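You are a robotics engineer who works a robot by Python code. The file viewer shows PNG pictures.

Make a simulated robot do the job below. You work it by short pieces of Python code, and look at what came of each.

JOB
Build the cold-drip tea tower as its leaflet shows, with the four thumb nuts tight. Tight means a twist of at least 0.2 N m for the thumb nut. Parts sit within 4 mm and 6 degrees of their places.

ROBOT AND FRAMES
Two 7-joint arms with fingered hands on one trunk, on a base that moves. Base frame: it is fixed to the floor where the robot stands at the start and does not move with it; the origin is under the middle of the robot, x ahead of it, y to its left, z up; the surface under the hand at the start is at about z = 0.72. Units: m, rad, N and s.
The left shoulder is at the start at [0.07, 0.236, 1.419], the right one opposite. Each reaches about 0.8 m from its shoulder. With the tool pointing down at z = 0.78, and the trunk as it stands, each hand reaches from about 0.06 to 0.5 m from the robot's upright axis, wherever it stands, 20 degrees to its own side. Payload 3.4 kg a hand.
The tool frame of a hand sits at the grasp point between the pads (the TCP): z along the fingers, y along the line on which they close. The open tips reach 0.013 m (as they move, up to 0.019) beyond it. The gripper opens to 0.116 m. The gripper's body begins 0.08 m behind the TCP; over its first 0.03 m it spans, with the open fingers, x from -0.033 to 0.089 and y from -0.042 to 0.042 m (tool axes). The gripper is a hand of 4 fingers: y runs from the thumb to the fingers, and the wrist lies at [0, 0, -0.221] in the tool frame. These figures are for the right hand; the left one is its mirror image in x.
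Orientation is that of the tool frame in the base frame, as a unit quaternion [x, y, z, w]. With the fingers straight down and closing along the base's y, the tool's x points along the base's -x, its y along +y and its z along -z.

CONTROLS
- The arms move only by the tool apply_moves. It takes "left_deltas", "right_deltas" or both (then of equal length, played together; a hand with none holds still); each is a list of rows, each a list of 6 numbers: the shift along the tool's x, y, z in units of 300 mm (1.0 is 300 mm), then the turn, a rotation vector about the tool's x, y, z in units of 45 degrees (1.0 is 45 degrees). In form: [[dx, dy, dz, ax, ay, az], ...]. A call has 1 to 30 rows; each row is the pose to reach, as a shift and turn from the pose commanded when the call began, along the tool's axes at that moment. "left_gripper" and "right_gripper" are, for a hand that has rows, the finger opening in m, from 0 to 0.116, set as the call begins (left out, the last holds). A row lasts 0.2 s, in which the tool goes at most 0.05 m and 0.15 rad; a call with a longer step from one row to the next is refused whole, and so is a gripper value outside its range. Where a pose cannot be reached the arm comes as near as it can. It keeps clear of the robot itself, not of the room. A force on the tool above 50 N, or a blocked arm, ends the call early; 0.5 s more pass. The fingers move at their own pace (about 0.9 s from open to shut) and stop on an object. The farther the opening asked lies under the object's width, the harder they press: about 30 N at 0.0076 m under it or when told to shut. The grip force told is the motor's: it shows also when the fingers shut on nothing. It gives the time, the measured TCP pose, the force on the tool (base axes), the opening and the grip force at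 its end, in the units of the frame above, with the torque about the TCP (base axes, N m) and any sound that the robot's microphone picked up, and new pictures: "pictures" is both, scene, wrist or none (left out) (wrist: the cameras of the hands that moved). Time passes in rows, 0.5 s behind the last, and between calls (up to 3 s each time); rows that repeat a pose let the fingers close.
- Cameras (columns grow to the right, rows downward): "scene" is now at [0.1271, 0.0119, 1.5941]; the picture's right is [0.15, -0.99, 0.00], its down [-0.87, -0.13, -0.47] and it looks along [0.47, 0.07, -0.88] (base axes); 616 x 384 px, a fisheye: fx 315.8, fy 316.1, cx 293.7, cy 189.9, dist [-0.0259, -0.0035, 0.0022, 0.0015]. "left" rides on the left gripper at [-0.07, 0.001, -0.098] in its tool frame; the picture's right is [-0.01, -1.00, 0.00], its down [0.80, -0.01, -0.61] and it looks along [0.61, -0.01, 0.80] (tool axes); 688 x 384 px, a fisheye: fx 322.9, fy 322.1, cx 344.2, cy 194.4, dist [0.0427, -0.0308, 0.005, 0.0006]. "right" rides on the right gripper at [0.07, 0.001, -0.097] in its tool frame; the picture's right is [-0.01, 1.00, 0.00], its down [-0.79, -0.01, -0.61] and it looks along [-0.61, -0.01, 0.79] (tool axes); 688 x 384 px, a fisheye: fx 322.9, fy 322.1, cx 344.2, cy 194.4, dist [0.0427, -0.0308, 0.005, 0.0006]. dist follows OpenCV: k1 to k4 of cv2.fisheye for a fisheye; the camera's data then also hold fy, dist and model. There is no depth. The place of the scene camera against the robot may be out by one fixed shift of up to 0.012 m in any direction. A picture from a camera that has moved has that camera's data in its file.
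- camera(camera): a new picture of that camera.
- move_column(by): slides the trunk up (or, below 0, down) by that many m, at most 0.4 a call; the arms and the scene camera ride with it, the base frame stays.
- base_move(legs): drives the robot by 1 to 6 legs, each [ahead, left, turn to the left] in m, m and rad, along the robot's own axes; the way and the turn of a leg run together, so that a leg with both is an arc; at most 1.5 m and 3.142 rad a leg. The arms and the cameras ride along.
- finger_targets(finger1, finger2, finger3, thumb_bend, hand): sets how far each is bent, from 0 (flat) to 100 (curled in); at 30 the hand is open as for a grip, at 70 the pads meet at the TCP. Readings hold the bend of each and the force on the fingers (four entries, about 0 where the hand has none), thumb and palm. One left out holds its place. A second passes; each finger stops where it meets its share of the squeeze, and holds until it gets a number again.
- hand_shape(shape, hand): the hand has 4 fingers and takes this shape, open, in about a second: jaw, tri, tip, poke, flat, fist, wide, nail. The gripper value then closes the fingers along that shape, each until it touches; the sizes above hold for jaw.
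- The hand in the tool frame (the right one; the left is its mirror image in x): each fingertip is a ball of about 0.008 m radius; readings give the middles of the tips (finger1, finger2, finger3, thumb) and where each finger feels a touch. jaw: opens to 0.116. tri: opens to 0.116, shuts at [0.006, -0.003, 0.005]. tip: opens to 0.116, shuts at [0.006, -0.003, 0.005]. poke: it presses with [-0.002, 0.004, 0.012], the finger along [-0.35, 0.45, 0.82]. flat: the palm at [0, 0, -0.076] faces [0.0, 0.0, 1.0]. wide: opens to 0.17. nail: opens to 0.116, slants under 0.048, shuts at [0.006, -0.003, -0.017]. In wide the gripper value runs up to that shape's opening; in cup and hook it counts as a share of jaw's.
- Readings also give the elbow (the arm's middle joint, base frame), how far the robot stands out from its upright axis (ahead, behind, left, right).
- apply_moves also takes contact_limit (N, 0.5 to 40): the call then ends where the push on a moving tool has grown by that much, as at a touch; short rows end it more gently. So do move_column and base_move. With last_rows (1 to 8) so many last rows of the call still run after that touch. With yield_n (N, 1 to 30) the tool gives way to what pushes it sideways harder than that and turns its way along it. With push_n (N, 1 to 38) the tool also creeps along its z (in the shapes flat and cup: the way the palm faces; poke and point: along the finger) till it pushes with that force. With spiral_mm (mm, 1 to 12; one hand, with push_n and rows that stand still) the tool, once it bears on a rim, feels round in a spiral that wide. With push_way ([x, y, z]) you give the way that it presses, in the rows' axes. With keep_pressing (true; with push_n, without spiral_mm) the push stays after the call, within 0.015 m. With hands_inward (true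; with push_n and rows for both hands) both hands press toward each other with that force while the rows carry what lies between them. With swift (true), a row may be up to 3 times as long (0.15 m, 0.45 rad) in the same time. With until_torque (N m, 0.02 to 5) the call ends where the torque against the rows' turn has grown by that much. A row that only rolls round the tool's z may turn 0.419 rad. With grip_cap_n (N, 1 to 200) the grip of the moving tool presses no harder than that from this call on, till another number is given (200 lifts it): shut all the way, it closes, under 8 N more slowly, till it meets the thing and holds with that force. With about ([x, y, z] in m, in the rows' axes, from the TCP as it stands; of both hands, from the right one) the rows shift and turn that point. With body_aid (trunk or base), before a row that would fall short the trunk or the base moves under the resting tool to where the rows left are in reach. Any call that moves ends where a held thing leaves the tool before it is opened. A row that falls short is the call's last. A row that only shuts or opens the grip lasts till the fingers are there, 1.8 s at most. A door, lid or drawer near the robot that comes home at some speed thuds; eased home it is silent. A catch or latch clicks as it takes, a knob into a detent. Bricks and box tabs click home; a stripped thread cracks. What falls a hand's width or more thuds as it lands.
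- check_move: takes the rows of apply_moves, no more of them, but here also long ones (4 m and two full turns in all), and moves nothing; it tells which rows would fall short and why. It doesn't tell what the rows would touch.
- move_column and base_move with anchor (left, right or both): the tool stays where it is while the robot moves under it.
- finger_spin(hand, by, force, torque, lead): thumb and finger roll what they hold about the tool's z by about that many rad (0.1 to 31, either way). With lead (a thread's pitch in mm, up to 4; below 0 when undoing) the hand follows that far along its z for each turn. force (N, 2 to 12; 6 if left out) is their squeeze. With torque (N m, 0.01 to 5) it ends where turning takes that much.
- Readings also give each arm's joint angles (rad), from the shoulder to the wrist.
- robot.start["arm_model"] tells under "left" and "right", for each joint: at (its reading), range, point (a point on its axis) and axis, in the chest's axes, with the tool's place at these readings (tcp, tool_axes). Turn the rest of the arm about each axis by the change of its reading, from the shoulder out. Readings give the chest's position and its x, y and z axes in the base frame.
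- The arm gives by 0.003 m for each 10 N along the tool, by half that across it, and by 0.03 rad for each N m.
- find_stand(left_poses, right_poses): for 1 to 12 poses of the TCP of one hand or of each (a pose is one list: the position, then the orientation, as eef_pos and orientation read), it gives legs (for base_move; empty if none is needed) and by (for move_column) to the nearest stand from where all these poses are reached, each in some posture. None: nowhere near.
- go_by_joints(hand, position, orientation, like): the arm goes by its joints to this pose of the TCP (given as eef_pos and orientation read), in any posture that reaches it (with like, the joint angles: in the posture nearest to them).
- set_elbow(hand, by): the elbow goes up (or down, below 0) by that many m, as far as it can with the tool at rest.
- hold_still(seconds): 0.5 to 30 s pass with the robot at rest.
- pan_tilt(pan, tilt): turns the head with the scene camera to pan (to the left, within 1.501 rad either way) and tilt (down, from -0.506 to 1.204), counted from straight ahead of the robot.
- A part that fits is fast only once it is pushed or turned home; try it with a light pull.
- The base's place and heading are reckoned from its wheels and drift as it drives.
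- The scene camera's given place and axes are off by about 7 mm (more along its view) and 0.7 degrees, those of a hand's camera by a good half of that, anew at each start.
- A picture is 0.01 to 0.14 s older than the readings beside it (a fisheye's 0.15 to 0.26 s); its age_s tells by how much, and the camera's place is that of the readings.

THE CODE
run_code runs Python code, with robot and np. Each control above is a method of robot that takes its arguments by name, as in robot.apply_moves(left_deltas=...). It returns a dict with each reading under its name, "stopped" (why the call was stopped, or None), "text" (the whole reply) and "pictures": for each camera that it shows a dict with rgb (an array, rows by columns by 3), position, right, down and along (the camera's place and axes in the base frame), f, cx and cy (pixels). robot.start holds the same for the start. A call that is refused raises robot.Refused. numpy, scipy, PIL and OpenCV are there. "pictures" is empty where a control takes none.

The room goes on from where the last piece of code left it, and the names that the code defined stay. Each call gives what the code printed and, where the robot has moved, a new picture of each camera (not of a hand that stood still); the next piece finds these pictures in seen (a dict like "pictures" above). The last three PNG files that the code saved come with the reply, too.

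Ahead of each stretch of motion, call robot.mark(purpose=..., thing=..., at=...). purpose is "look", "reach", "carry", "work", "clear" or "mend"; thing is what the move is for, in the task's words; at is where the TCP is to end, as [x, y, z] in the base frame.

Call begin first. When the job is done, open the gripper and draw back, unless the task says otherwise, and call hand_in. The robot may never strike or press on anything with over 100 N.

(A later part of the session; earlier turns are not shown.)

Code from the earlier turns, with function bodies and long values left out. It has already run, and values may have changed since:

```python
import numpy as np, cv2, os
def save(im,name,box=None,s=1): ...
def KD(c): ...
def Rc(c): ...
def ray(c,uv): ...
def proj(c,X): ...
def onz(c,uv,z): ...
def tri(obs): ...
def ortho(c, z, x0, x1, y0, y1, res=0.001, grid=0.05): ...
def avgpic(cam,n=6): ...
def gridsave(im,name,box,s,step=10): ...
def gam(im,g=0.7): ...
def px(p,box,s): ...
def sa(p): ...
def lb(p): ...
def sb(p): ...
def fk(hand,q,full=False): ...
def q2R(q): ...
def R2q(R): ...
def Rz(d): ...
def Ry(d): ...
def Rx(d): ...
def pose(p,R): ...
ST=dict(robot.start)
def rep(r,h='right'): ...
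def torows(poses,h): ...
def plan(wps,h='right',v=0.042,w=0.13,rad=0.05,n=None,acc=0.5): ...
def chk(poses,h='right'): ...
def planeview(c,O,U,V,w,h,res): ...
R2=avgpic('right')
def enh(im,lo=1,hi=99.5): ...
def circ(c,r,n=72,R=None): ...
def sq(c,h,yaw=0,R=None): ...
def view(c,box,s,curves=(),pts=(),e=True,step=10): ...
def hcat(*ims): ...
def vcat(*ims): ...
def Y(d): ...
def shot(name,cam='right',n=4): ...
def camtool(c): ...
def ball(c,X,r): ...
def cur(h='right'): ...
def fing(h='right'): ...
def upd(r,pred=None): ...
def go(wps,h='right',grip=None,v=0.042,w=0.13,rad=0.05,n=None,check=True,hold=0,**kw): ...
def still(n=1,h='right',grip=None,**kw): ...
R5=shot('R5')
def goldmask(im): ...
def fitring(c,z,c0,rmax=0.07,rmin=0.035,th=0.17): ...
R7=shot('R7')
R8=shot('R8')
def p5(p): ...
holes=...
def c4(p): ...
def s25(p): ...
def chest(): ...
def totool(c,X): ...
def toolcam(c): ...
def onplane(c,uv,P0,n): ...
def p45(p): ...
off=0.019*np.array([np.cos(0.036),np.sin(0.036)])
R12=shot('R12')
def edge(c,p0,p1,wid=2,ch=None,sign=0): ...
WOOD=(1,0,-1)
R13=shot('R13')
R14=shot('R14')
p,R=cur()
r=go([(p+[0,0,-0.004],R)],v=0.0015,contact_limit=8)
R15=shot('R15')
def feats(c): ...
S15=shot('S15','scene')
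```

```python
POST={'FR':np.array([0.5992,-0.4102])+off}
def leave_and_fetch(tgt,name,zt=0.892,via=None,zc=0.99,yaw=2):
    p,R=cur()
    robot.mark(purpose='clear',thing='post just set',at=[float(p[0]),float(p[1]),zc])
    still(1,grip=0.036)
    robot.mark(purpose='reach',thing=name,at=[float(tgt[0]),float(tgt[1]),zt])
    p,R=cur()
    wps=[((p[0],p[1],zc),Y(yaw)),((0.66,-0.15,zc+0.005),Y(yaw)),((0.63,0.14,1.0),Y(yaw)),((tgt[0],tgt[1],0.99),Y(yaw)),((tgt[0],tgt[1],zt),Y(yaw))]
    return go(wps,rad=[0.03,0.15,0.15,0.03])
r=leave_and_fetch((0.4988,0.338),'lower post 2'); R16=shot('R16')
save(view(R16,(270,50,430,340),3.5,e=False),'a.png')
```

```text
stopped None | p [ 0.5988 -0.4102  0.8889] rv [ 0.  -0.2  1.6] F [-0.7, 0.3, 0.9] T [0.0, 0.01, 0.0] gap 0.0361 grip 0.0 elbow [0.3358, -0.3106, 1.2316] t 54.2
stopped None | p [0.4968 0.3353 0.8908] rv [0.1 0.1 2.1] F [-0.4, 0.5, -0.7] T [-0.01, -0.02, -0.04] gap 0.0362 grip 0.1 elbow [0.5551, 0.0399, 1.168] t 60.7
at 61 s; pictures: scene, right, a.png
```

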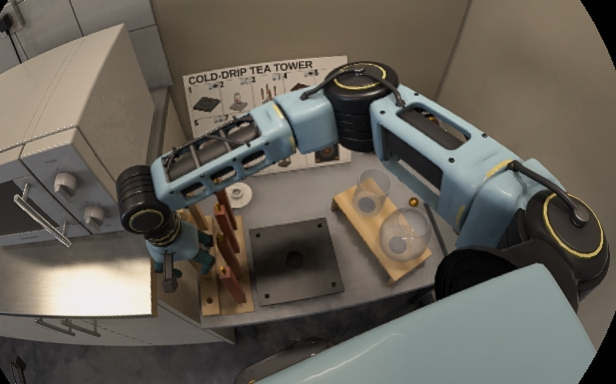

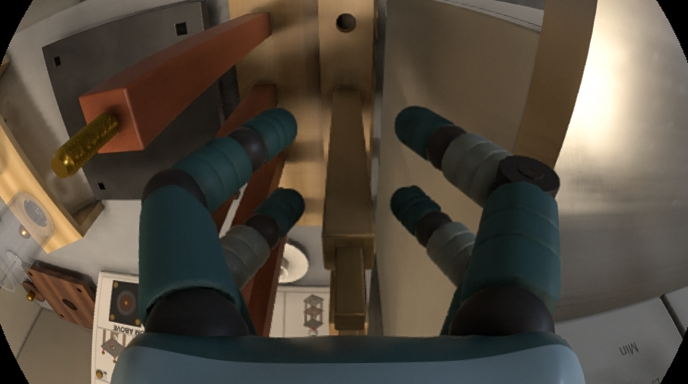

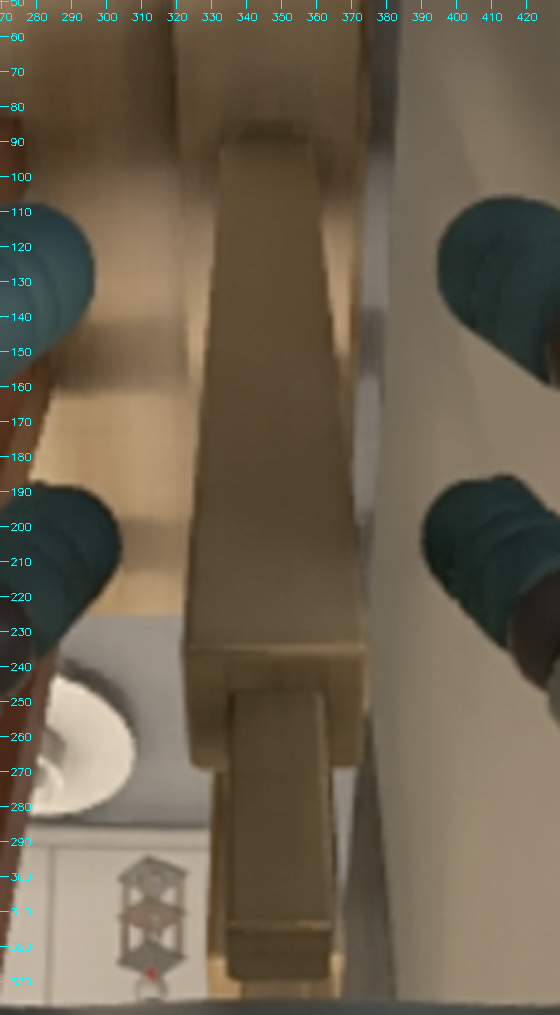

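```python
def pinch_lift(dx=0.0,dy=0.0,up=0.028):
    p,R=cur()
    go([(p+[dx,dy,0],R)],grip=0.010,n=4,check=False); still(1) if ST['right_grip_force']<8 else None
    ff=ST['right_finger forces']; print(ff)
    assert ff[1]>6 and ff[2]>6
def carry_post(hole,name,z=0.925,up=0.028,zc=1.125,mid=((0.62,0.16,1.135),(0.66,-0.14,1.115)),zin=1.06,yaw=2.0):
    t=hole-off
    robot.mark(purpose='carry',thing=name,at=[float(t[0]),float(t[1]),z-0.034])
    p,R=cur()
    r=go([(p+[0,0,up],R)],v=0.006,contact_limit=8); assert not r['stopped']
    p,R=cur()
    wps=[((p[0],p[1],zc),Y(2))]+[(m,Y(yaw)) for m in mid]+[((t[0],t[1],zin),Y(yaw)),((t[0],t[1],z),Y(yaw))]
    return go(wps,rad=[0.02]+[0.15]*len(mid)+[0.05])
pinch_lift(0.0018,0.0004)
HOLE={'NR':np.array([0.4695,-0.4135]),'NL':np.array([0.4641,-0.2656]),'FR':np.array([0.6173,-0.4082]),'FL':np.array([0.6122,-0.2603])}
r=carry_post(HOLE['NR'],'lower post 2',z=0.93,zin=1.08); R17=shot('R17')
save(view(R17,(315,55,375,115),16,e=False,step=5),'a.png')
```

```text
stopped None | p [0.4985 0.3367 0.8912] rv [0.  0.2 2.1] F [-0.2, -0.3, -0.6] T [0.0, 0.0, 0.01] gap 0.0148 grip 19.0 elbow [0.5553, 0.0404, 1.1693] t 66.5
[0.0, 17.5, 17.6, 0.1, 0.0, 0.1]
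stopped None | p [0.4978 0.337  0.9185] rv [0.  0.2 2.1] F [0.4, 0.1, 0.0] T [0.0, 0.02, -0.02] gap 0.0148 grip 19.2 elbow [0.5608, 0.0401, 1.1787] t 68.3
stopped None | p [ 0.4524 -0.4118  0.9306] rv [0.1 0.1 2.2] F [0.6, -0.5, -0.1] T [-0.04, 0.02, -0.03] gap 0.0148 grip 18.6 elbow [0.1837, -0.2854, 1.2178] t 77.0
at 77 s; pictures: scene, right, a.png
```

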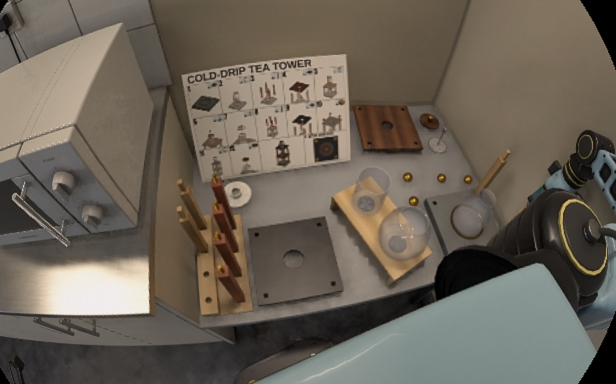

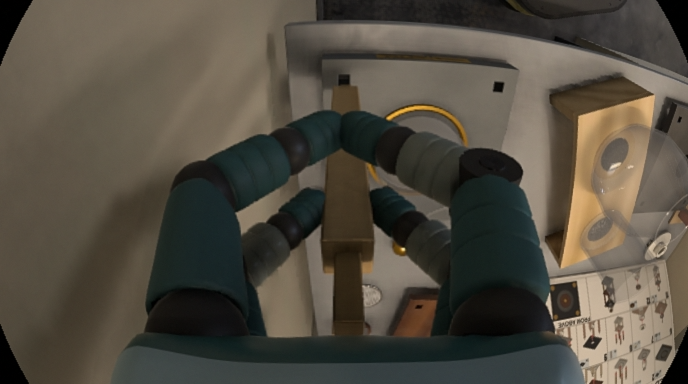

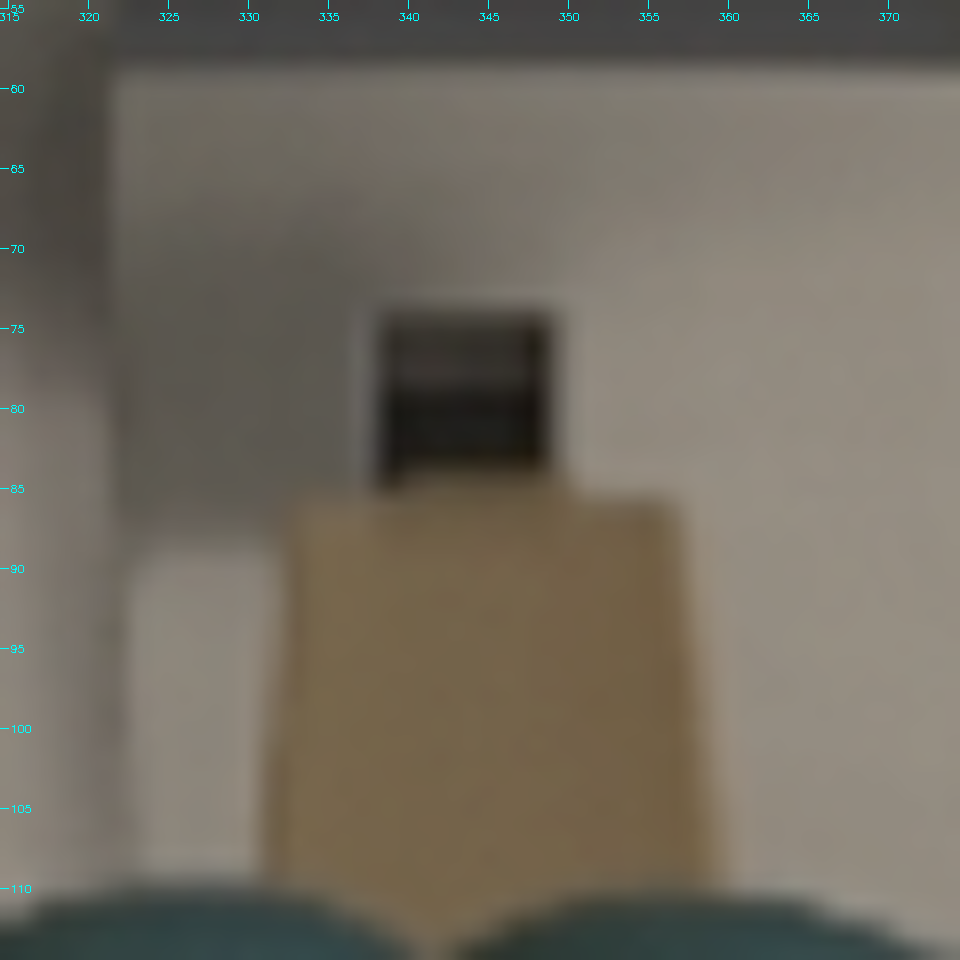

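```python
def post_off(c,hu,hv,zb=0.144,zp=0.747,show=True):
    hl=edge(c,(hu-9,hv+3),(hu-2,hv+3),1.5,sign=-1);hr=edge(c,(hu+2,hv+3),(hu+9,hv+3),1.5,sign=1);ht=edge(c,(hu,hv-3),(hu,hv+3),3.5,sign=-1)
    pl=edge(c,(326,93),(339,93),4,WOOD,1);pr=edge(c,(352,93),(365,93),4,WOOD,-1)
    um=(pl[0]+pr[0])/2
    pb=edge(c,(um+9.5,80),(um+9.5,92),1.3,WOOD,1);pb2=edge(c,(um-9.5,80),(um-9.5,92),1.3,WOOD,1)
    zc=c['position'][2]; ex=-c['Rt'][:,0]
    Hc=onz(c,[((hl[0]+hr[0])/2,ht[1])],zp)[0]+0.00525*ex
    Pc=onz(c,[(um-0.15,(pb[1]+pb2[1])/2)],zc-0.0973-zb)[0]+0.0095*ex
    print('px',hl[0],hr[0],ht[1],'|',pl[0],pr[0],pb[1],pb2[1],'sh',edge(c,(347,226),(347,243),12,sign=1)[1]); print('hole',Hc,'post',Pc,'d',Hc-Pc)
    return Hc-Pc
d=post_off(R17,343.5,74,0.1435)
p,R=cur()
r=go([(p+[d[0],d[1],-0.012],R),(p+[d[0],d[1],-0.018],R)],v=0.012); R18=shot('R18')
save(view(R18,(315,60,375,115),16,e=False,step=5),'a.png')
```

```text
px 338.0 349.3 73.85 | 332.05 359.0 86.15 85.8 sh 237.9
hole [ 0.468 -0.411  0.747] post [ 0.4707 -0.4095  0.7867] d [-0.0027 -0.0015 -0.0397]
stopped None | p [ 0.4498 -0.414   0.9128] rv [0.  0.1 2.2] F [-0.1, 0.1, -1.0] T [-0.01, 0.0, -0.01] gap 0.0148 grip 19.3 elbow [0.1871, -0.2858, 1.2151] t 78.1
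at 78 s; pictures: scene, right, a.png
```

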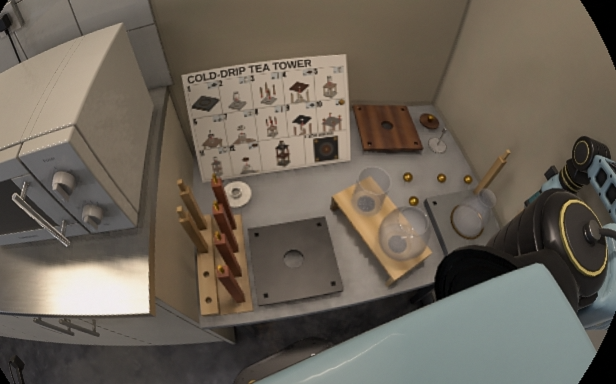

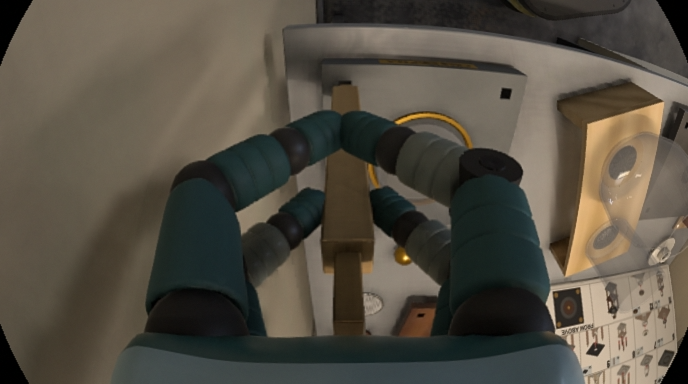

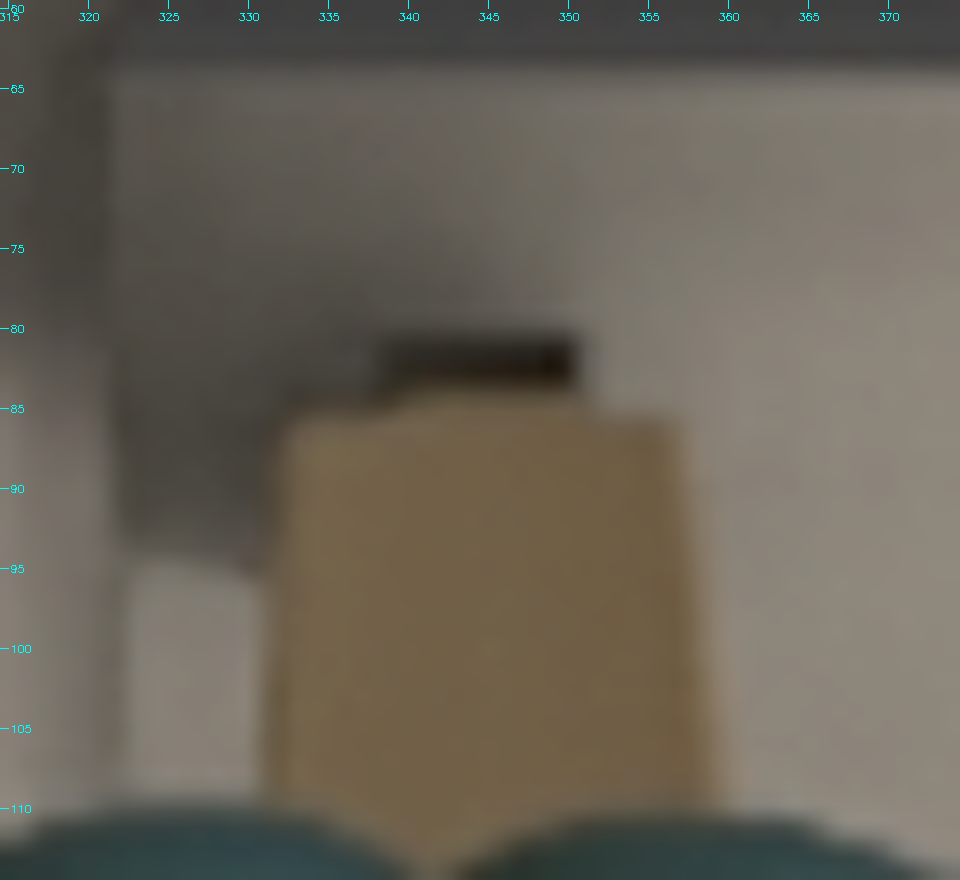

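```python
def insert(dx,dy,depth=0.031,lim=7,pre=0.002):
    p,R=cur()
    r=go([(p+[dx,dy,-pre],R),(p+[dx,dy,-depth],R)],v=0.003,rad=0.001,contact_limit=lim); return r
r=insert(-0.0013,-0.0006); R19=shot('R19')
save(view(R19,(315,60,375,115),10,e=False,step=5),'a.png')
```

```text
stopped stopped in row 13 (right hand): the force on the tool changed by as much as was asked; the commanded pose now lies on the row's line, as far along as the tool got | p [ 0.4494 -0.4146  0.8906] rv [ 0.  -0.   2.3] F [0.7, 0.6, 2.9] T [0.03, -0.04, 0.01] gap 0.0149 grip 19.3 elbow [0.1912, -0.2871, 1.2091] t 81.1
at 81 s; pictures: scene, right, a.png
```

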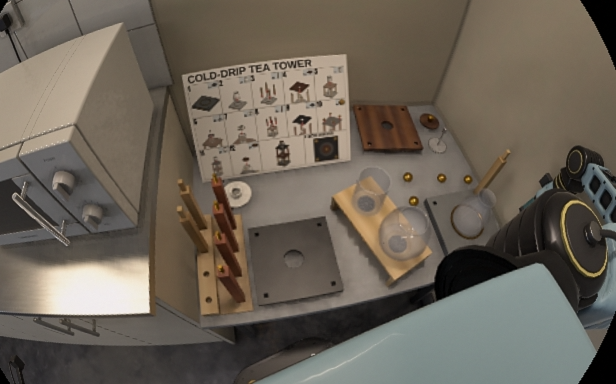

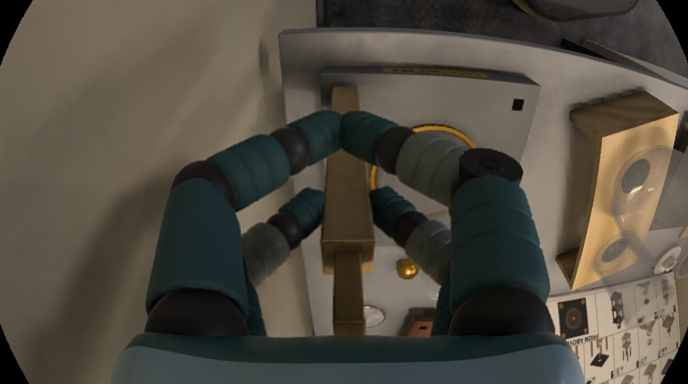

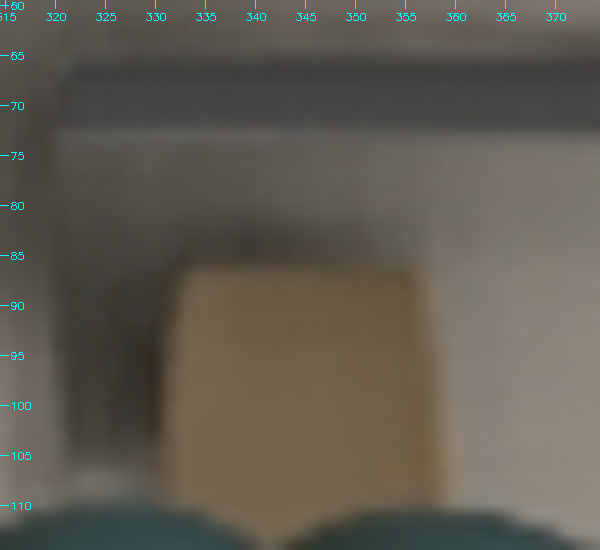

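```python
POST['NR']=cur()[0][:2]+off
r=leave_and_fetch((0.5605,0.3395),'lower post 3'); R20=shot('R20')
def post_in_hand(c,zs=-0.014):
    sh=edge(c,(347,220),(347,248),12,sign=1); l=edge(c,(312,sh[1]-6),(334,sh[1]-6),2); r_=edge(c,(362,sh[1]-6),(384,sh[1]-6),2)
    X=onplane(toolcam(c),[((l[0]+r_[0])/2,sh[1])],[0,0,zs],[0,0,1])[0]
    print('shoulder px',sh[1],l[0],r_[0],'centre in tool',X-[0.0095,0,0])
post_in_hand(R16);post_in_hand(R20)
save(view(R20,(270,50,430,340),3.5,e=False),'a.png')
```

```text
stopped None | p [ 0.4497 -0.4146  0.8903] rv [0.1 0.1 2.2] F [-0.6, -0.1, -1.1] T [-0.01, 0.0, -0.01] gap 0.0362 grip 0.0 elbow [0.1896, -0.29, 1.2097] t 82.2
stopped None | p [0.5616 0.3387 0.892 ] rv [-0.   0.1  1.8] F [0.2, 0.0, 0.2] T [-0.04, 0.01, 0.02] gap 0.0369 grip 0.1 elbow [0.5579, 0.0398, 1.1751] t 88.9
shoulder px 233.55 321.95 372.2 centre in tool [-0.0211  0.0009 -0.014 ]
shoulder px 237.05 324.65 377.9 centre in tool [-0.0229  0.0024 -0.014 ]
at 89 s; pictures: scene, right, a.png
```

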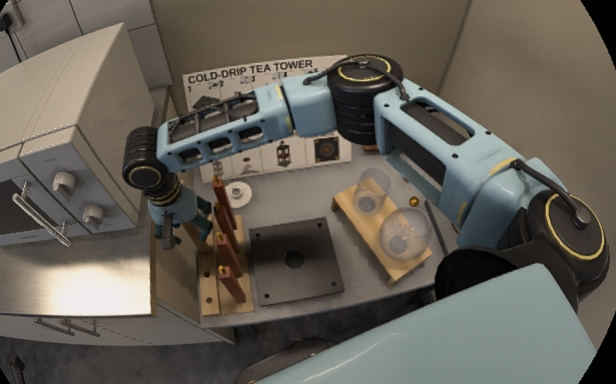

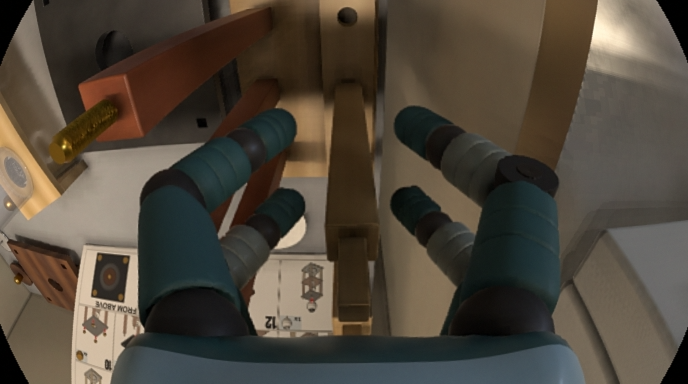

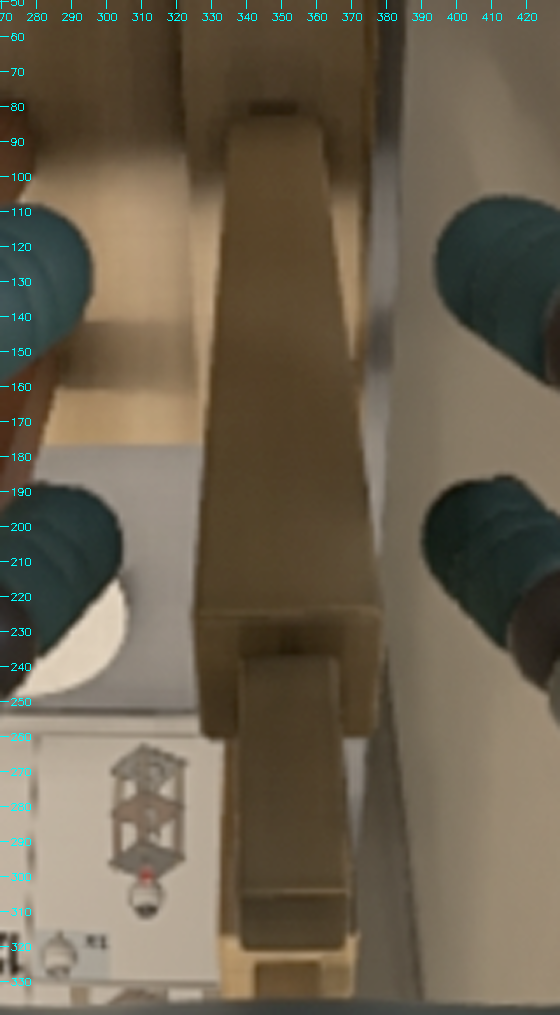

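```python
pinch_lift(-0.002,0.0014)
r=carry_post(np.array([0.6124,-0.2615]),'lower post 3',z=0.92,zin=1.04,mid=((0.66,0.16,1.135),(0.68,-0.12,1.09))); R21=shot('R21')
save(view(R21,(315,55,375,115),16,e=False,step=5),'a.png')
```

```text
stopped None | p [0.5628 0.3395 0.8909] rv [-0.1  0.1  1.7] F [0.6, 0.2, -0.7] T [-0.03, 0.03, 0.02] gap 0.0155 grip 20.9 elbow [0.5592, 0.0401, 1.1732] t 95.1
[0.0, 19.3, 19.3, 0.1, 0.0, 0.0]
stopped None | p [0.562  0.3397 0.9189] rv [-0.1  0.1  1.7] F [-0.2, -0.2, -0.6] T [-0.01, 0.04, 0.03] gap 0.0155 grip 20.7 elbow [0.5622, 0.0352, 1.1858] t 97.2
stopped None | p [ 0.5928 -0.2619  0.9196] rv [ 0.1 -0.   2.1] F [-0.6, -0.9, -0.4] T [-0.04, 0.0, 0.01] gap 0.0155 grip 21.4 elbow [0.3054, -0.3113, 1.2361] t 103.5
at 104 s; pictures: scene, right, a.png
```

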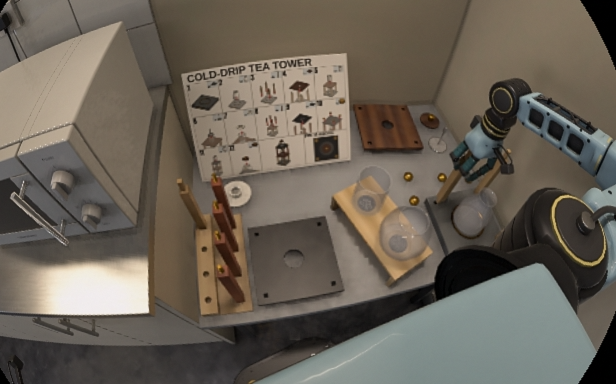

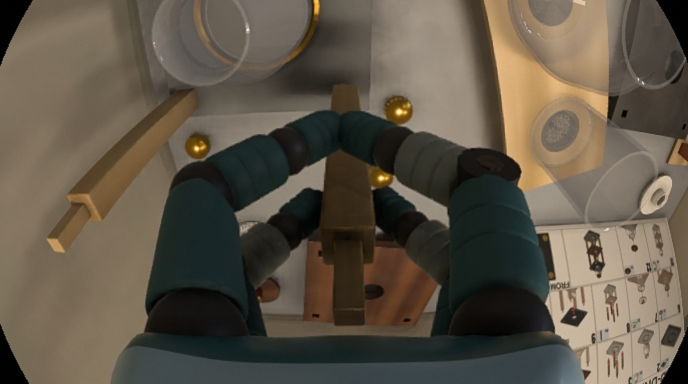

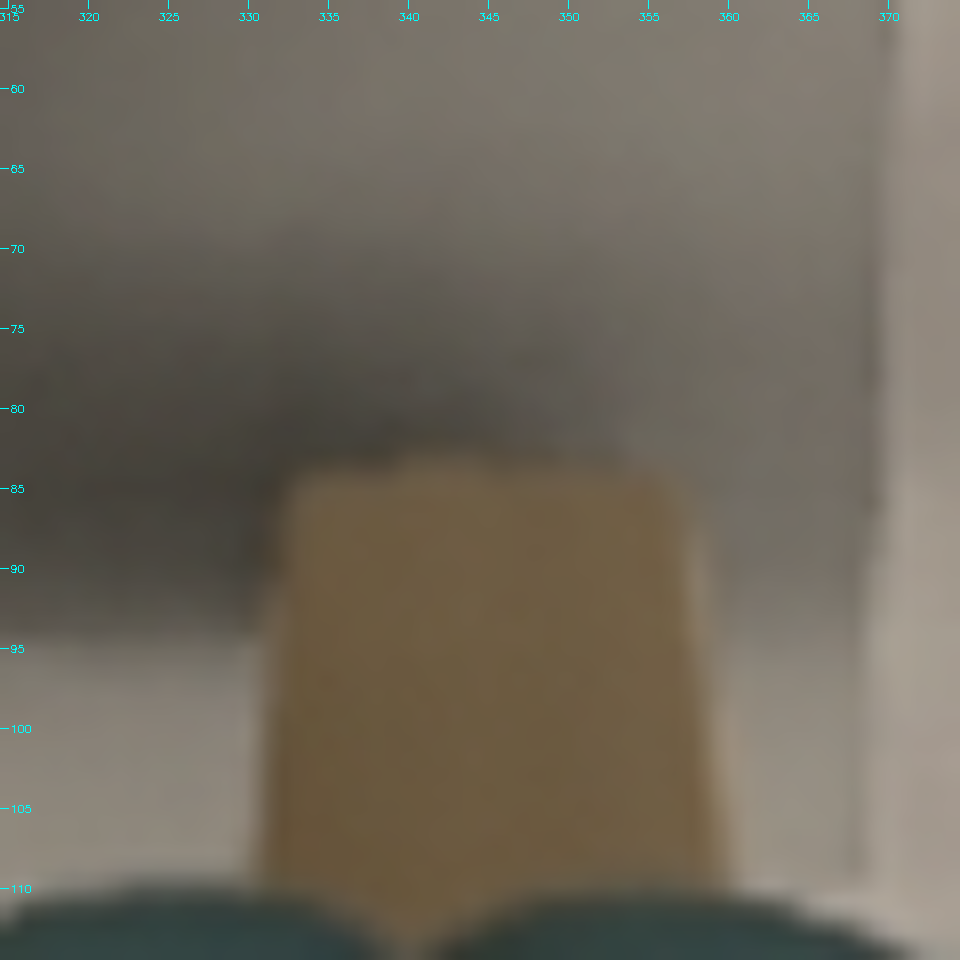

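```python
c=R12; ex=-c['Rt'][:,0]; ey=c['Rt'][:,1]
Hc=onz(c,[(342.05,75.45)],0.747)[0]+0.00525*ex
fe=onz(c,[edge(c,(375,95),(375,105),8,sign=1)],0.747)[0]; re_=onz(c,[(321.8,97)],0.747)[0]
print('far edge',(fe-Hc)@ex,'right edge',(re_-Hc)@ey)
c=R17; ex=-c['Rt'][:,0]; ey=c['Rt'][:,1]
Hc=onz(c,[(343.65,73.85)],0.747)[0]+0.00525*ex
print('near',(onz(c,[edge(c,(345,54),(345,63),8,sign=1)],0.747)[0]-Hc)@ex,'right',(onz(c,[edge(c,(317,65),(326,65),4,sign=1)],0.747)[0]-Hc)@ey)
c=R7; Hc=onz(c,[p5(a) for a in holes['FL']],0.747).mean(0); print('R7 FL',onz(c,[edge(c,(400,166),(400,176),8,sign=1),edge(c,(412,150),(422,150),5,sign=1)],0.747)-Hc)
c=R21; ex=-c['Rt'][:,0]; ey=c['Rt'][:,1]
e1=edge(c,(282,106),(282,118),6,sign=1); e2=edge(c,(365,75),(375,75),10,sign=1); print(e1,e2)
fe=onz(c,[e1],0.747)[0]; le=onz(c,[e2],0.747)[0]
pl=edge(c,(326,93),(339,93),4,WOOD,1);pr=edge(c,(352,93),(365,93),4,WOOD,-1); um=(pl[0]+pr[0])/2
pb=edge(c,(um+9.5,80),(um+9.5,92),1.3,WOOD,1);pb2=edge(c,(um-9.5,80),(um-9.5,92),1.3,WOOD,1)
Pc=onz(c,[(um-0.15,(pb[1]+pb2[1])/2)],c['position'][2]-0.0973-0.144)[0]+0.0095*ex
print(pl,pr,pb,pb2,Pc,'to far edge',(fe-Pc)@ex,'to left edge',(le-Pc)@ey)
save(view(R21,(230,50,420,130),8,e=True),'a.png')
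```

```text
far edge 0.01984040322284567 right edge -0.019695789278066592
near -0.0191409526447017 right -0.019150067821053843
R7 FL [[ 0.0196  0.0022  0.    ]
 [-0.0084  0.0193  0.    ]]
[282.   111.45] [369.8  75. ]
[331.25  93.  ] [358.8  93. ] [354.525  84.15 ] [335.525  83.95 ] [ 0.6088 -0.2609  0.7746] to far edge 0.023670842382599127 to left edge 0.02109609457132258
at 104 s; pictures: a.png
```

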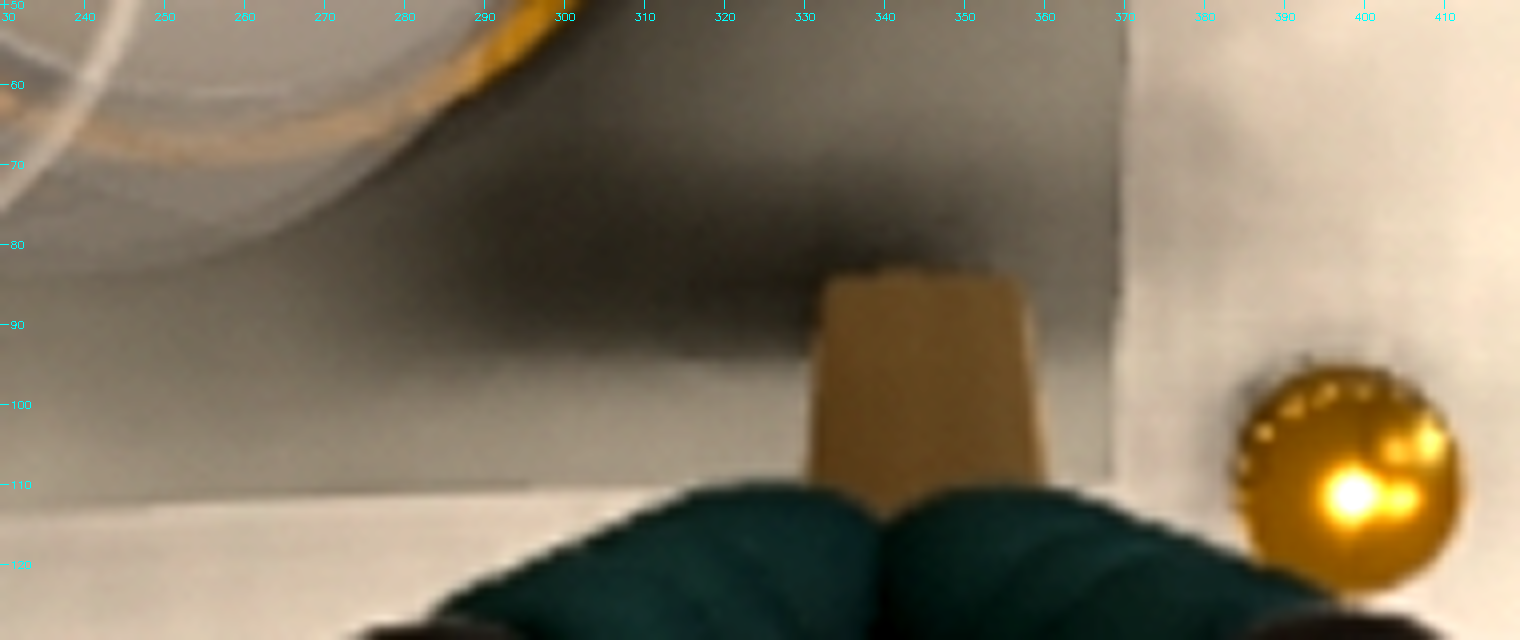

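```python
p,R=cur(); d=0.0039*ex+0.0016*ey
r=go([(p+[d[0],d[1],-0.006],R)],v=0.008); R22=shot('R22')
save(view(R22,(315,60,375,115),16,e=False,step=5),'a.png')
```

```text
stopped None | p [ 0.5966 -0.2597  0.9136] rv [0.1 0.  2.1] F [0.3, -0.6, -0.2] T [-0.03, 0.03, 0.01] gap 0.0155 grip 20.8 elbow [0.314, -0.3114, 1.2315] t 104.6
at 105 s; pictures: scene, right, a.png
```

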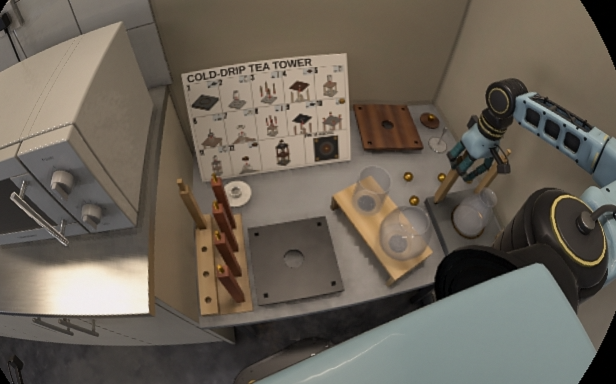

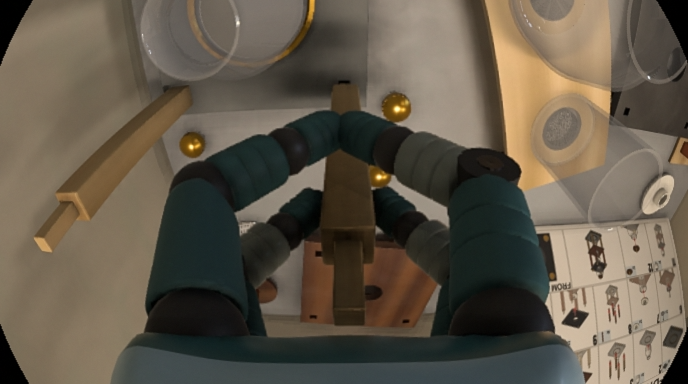

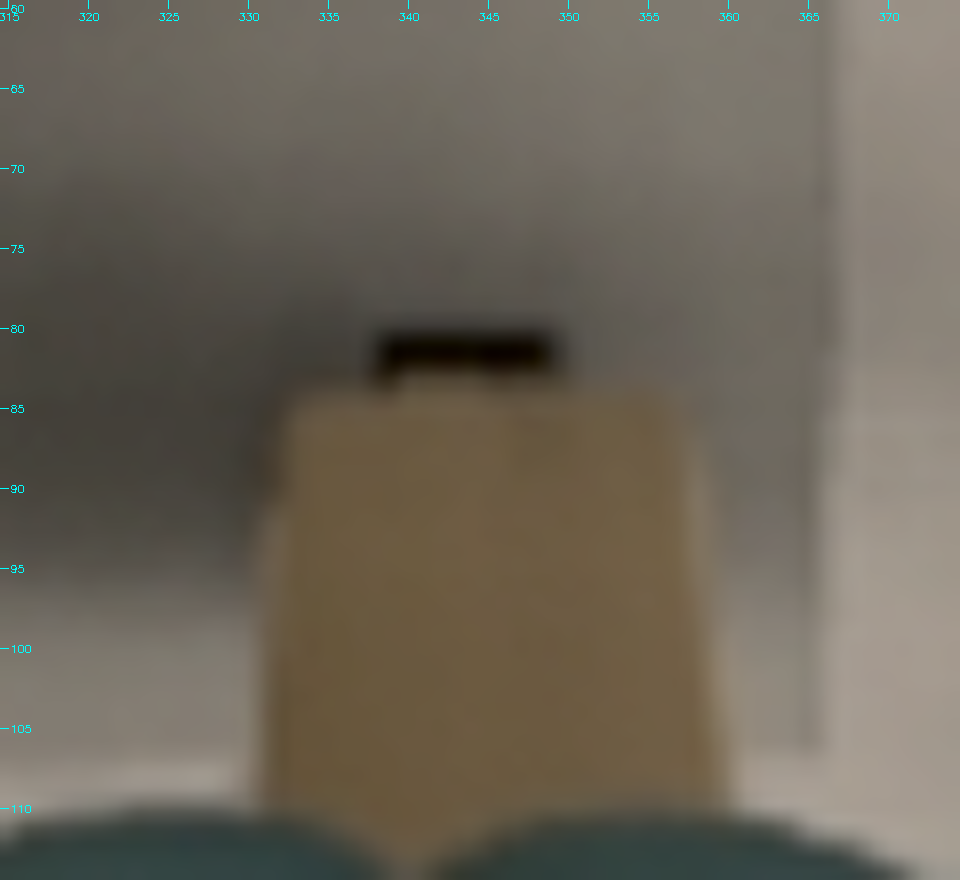

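```python
r=insert(-0.0004,-0.001)
if cur()[0][2]<0.894:
    POST['FL']=cur()[0][:2]+off
    r=leave_and_fetch((0.6222,0.3413),'lower post 4'); R23=shot('R23')
    save(view(R23,(270,50,430,340),3.5,e=False),'a.png')
```

```text
stopped stopped in row 12 (right hand): the force on the tool changed by as much as was asked; the commanded pose now lies on the row's line, as far along as the tool got | p [ 0.5979 -0.2605  0.8906] rv [ 0.2 -0.1  2.2] F [0.1, 0.8, 2.4] T [0.01, -0.02, -0.01] gap 0.0153 grip 21.5 elbow [0.3224, -0.3094, 1.2334] t 107.6
stopped None | p [ 0.5971 -0.2603  0.8901] rv [ 0.2 -0.1  2.2] F [0.9, 1.2, 0.2] T [0.03, 0.03, 0.0] gap 0.0361 grip 0.1 elbow [0.3224, -0.3094, 1.2334] t 108.8
stopped None | p [0.6225 0.3408 0.8916] rv [-0.1 -0.1  2. ] F [-0.7, -0.7, 0.9] T [0.01, -0.04, -0.02] gap 0.0362 grip 0.2 elbow [0.5519, 0.0451, 1.1686] t 114.2
at 114 s; pictures: scene, right, a.png
```

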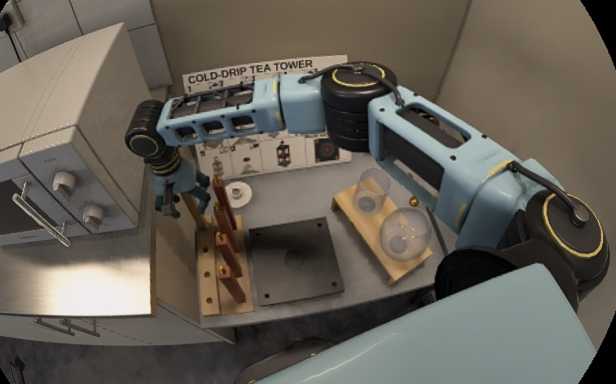

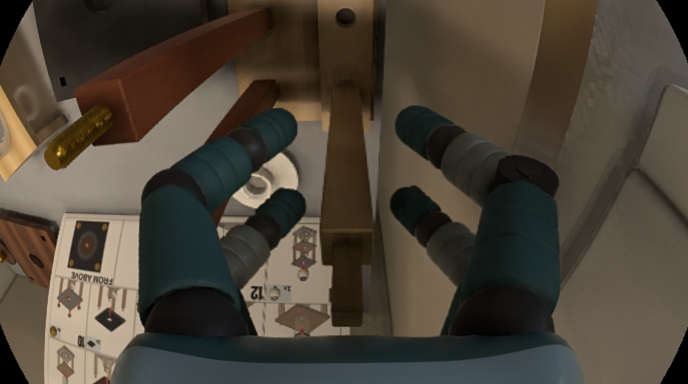

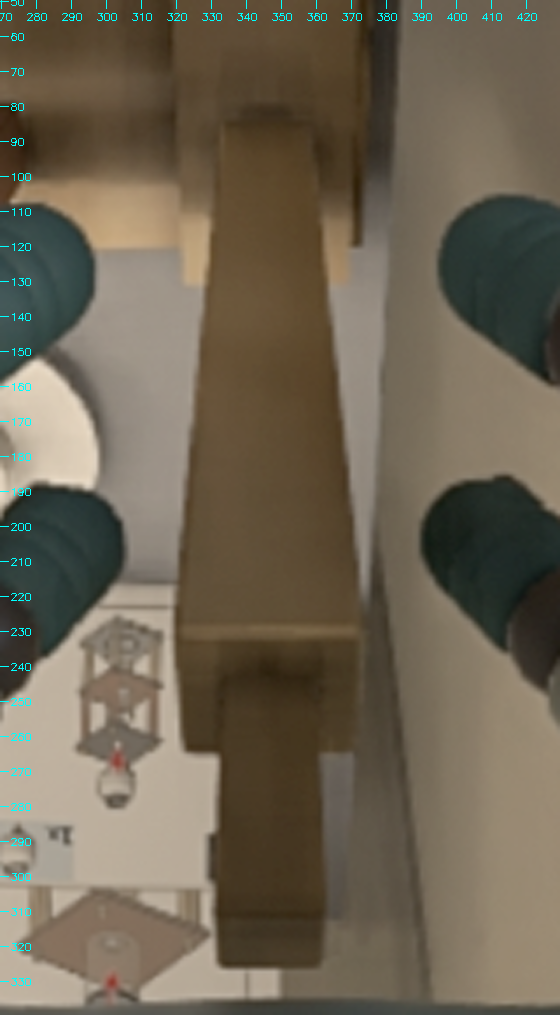

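```python
def pinch():
    still(1,grip=0.010); ff=ST['right_finger forces']; print(ff); assert ff[1]>6 and ff[2]>6
pinch()
r=carry_post(np.array([0.4485,-0.2655])+off,'lower post 4',z=0.92,zin=1.10,mid=((0.68,0.12,1.13),(0.63,-0.19,1.125))); R24=shot('R24')
save(view(R24,(315,55,375,115),16,e=False,step=5),'a.png')
```

```text
stopped None | p [0.6227 0.3405 0.8913] rv [-0.1 -0.1  2.1] F [-0.1, -0.3, -0.6] T [0.0, 0.02, 0.0] gap 0.0134 grip 15.3 elbow [0.5519, 0.0451, 1.1686] t 115.5
[0.0, 14.7, 14.8, 0.1, 0.1, 0.1]
stopped None | p [0.6228 0.3406 0.9186] rv [-0.1 -0.1  2.1] F [-0.4, 0.1, -0.6] T [0.02, -0.03, -0.03] gap 0.014 grip 16.4 elbow [0.5583, 0.0458, 1.1814] t 117.5
Traceback (most recent call last):
  File "code40", line 5, in <module>
    r=carry_post(np.array([0.4485,-0.2655])+off,'lower post 4',z=0.92,zin=1.10,mid=((0.68,0.12,1.13),(0.63,-0.19,1.125))); R24=shot('R24')
  File "code32", line 14, in carry_post
    return go(wps,rad=[0.02]+[0.15]*len(mid)+[0.05])
  File "code14", line 20, in go
    if 'fall short: row' in t: raise RuntimeError(t)
                               ^^^^^^^^^^^^^^^^^^^^^
RuntimeError: right hand would fall short: row 24, 25, 26, 27, 28 (row 24: joint 2, 6 at its end (1 is at the shoulder); short by 0.031 m and 0.0 rad; another posture of the arm reaches the last pose; with body_aid the robot looks for a place from which the rows are in reach)
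at 117 s; pictures: scene, right
```

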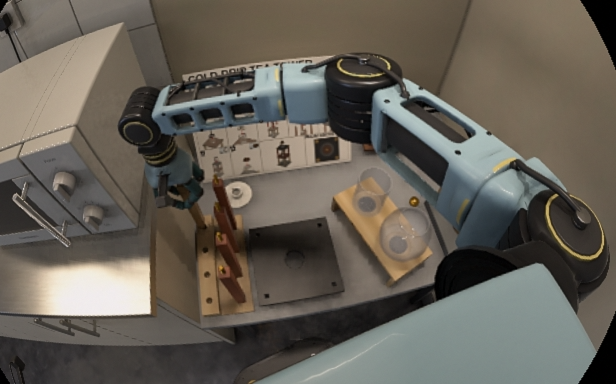

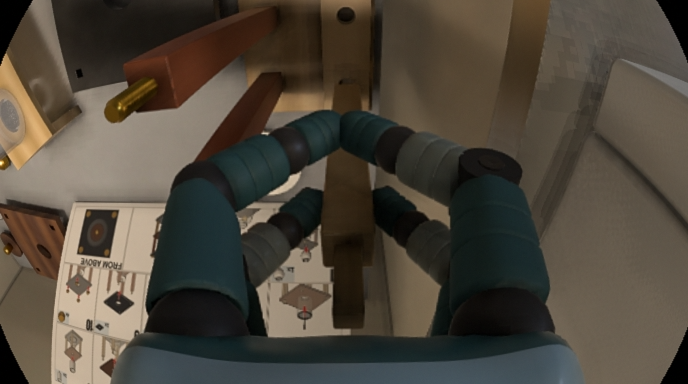

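```python
p,R=cur()
wps=[((p[0],p[1],1.125),Y(2)),((0.69,0.15,1.125),Y(2)),((0.66,-0.13,1.07),Y(2)),((0.56,-0.2,1.03),Y(2)),((0.4485,-0.2655,0.99),Y(2)),((0.4485,-0.2655,0.92),Y(2))]
r=go(wps,rad=[0.02,0.15,0.08,0.05,0.03]); R24=shot('R24')
save(view(R24,(315,55,375,115),16,e=False,step=5),'a.png')
```

```text
Traceback (most recent call last):
  File "code41", line 4, in <module>
    r=go(wps,rad=[0.02,0.15,0.08,0.05,0.03]); R24=shot('R24')
  File "code14", line 20, in go
    if 'fall short: row' in t: raise RuntimeError(t)
                               ^^^^^^^^^^^^^^^^^^^^^
RuntimeError: right hand would fall short: row 23, 24 (row 23: joint 2 at its end (1 is at the shoulder); short by 0.008 m and 0.0 rad; another posture of the arm reaches the last pose; with body_aid the robot looks for a place from which the rows are in reach)
at 117 s; pictures: scene
```

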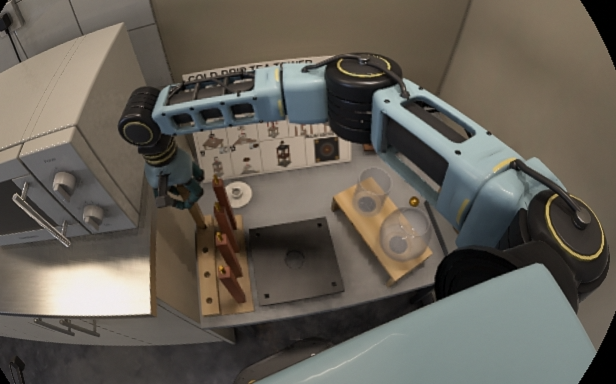

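```python
p,R=cur()
for za,zb_ in ((1.0,0.965),(0.985,0.945),(0.97,0.935)):
    wps=[((p[0],p[1],1.125),Y(2)),((0.70,0.15,1.125),Y(2)),((0.69,-0.14,1.05),Y(2)),((0.56,-0.2,za),Y(2)),((0.4485,-0.2655,zb_),Y(2)),((0.4485,-0.2655,0.92),Y(2))]
    t=chk(plan(wps,rad=[0.02,0.15,0.08,0.05,0.02])); print(za,zb_,t)
    if 'every' in t: break
r=go(wps,rad=[0.02,0.15,0.08,0.05,0.02]); R24=shot('R24'); print(ST['right_joint angles'])
save(view(R24,(315,55,375,115),16,e=False,step=5),'a.png')
```

```text
1.0 0.965 every row is in reach
stopped None | p [ 0.4479 -0.2654  0.9196] rv [-0.   0.1  1.9] F [-0.2, 0.2, -0.8] T [0.03, 0.06, -0.01] gap 0.014 grip 17.1 elbow [0.2007, -0.2787, 1.3153] t 124.2
[1.11, 2.473, -1.789, 2.307, 1.508, -0.956, -1.435]
at 124 s; pictures: scene, right, a.png
```

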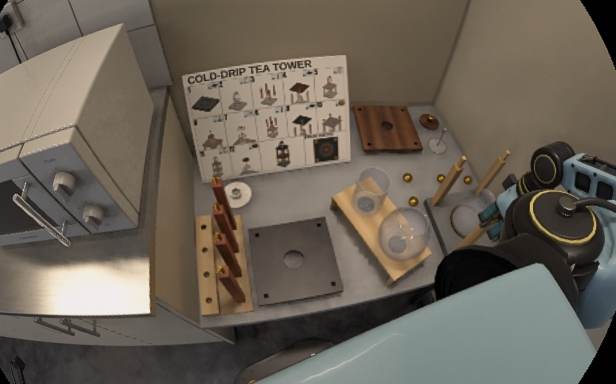

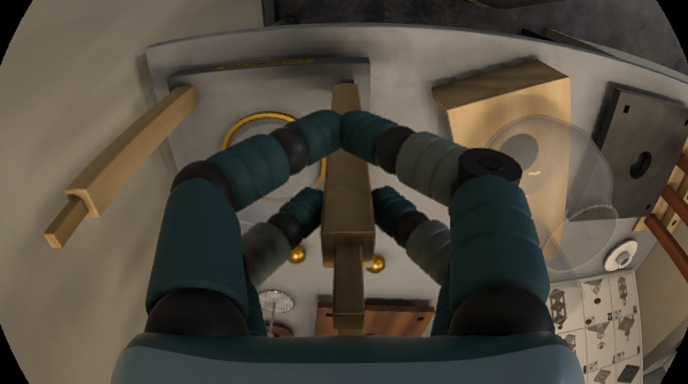

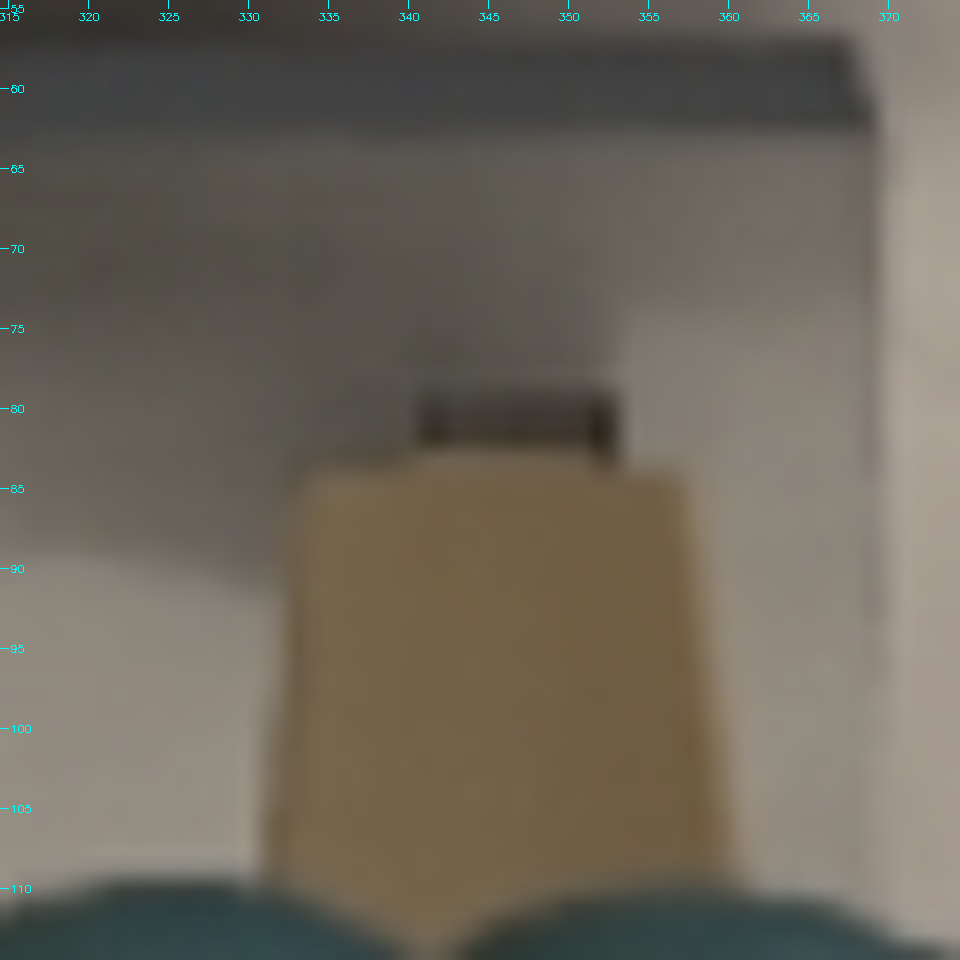

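```python
r=insert(0.0004,0.0011,depth=0.037,pre=0.006); R25=shot('R25'); print(ST['right_joint angles'])
```

```text
stopped stopped in row 14 (right hand): the force on the tool changed by as much as was asked; the commanded pose now lies on the row's line, as far along as the tool got | p [ 0.4469 -0.2641  0.8899] rv [ 0.1 -0.1  1.8] F [0.2, 0.1, 2.1] T [-0.02, -0.06, -0.02] gap 0.0136 grip 16.6 elbow [0.2166, -0.2907, 1.3116] t 127.5
[1.103, 2.398, -1.873, 2.272, 1.433, -0.876, -1.377]
at 127 s; pictures: scene, right
```

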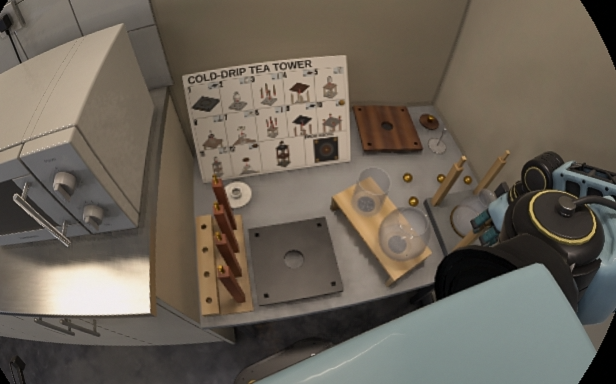

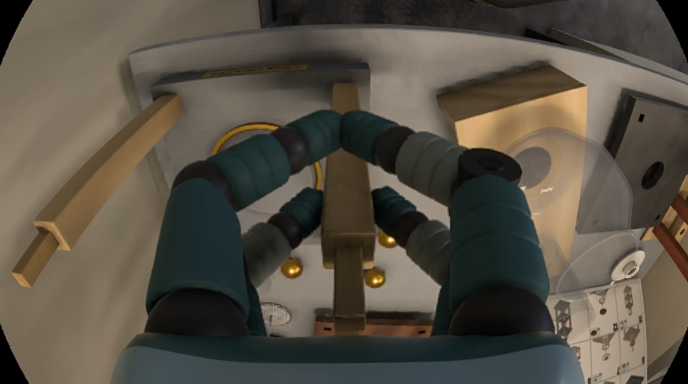

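```python
POST['NL']=cur()[0][:2]+off
print(POST)
save(hcat(view(R8,(250,150,480,335),4.2,e=False),view(R2,(40,0,130,170),5,e=False)),'a.png')
save(hcat(view(R5,(285,245,350,335),8,e=False),view(R22,(520,85,680,235),5,e=True)),'b.png')
save(view(R13,(250,0,420,170),6,e=True),'c.png')
```

```text
{'FR': array([ 0.6182, -0.4095]), 'NR': array([ 0.4683, -0.4139]), 'FL': array([ 0.6169, -0.2598]), 'NL': array([ 0.4659, -0.2634])}
at 127 s; pictures: a.png, b.png, c.png
```

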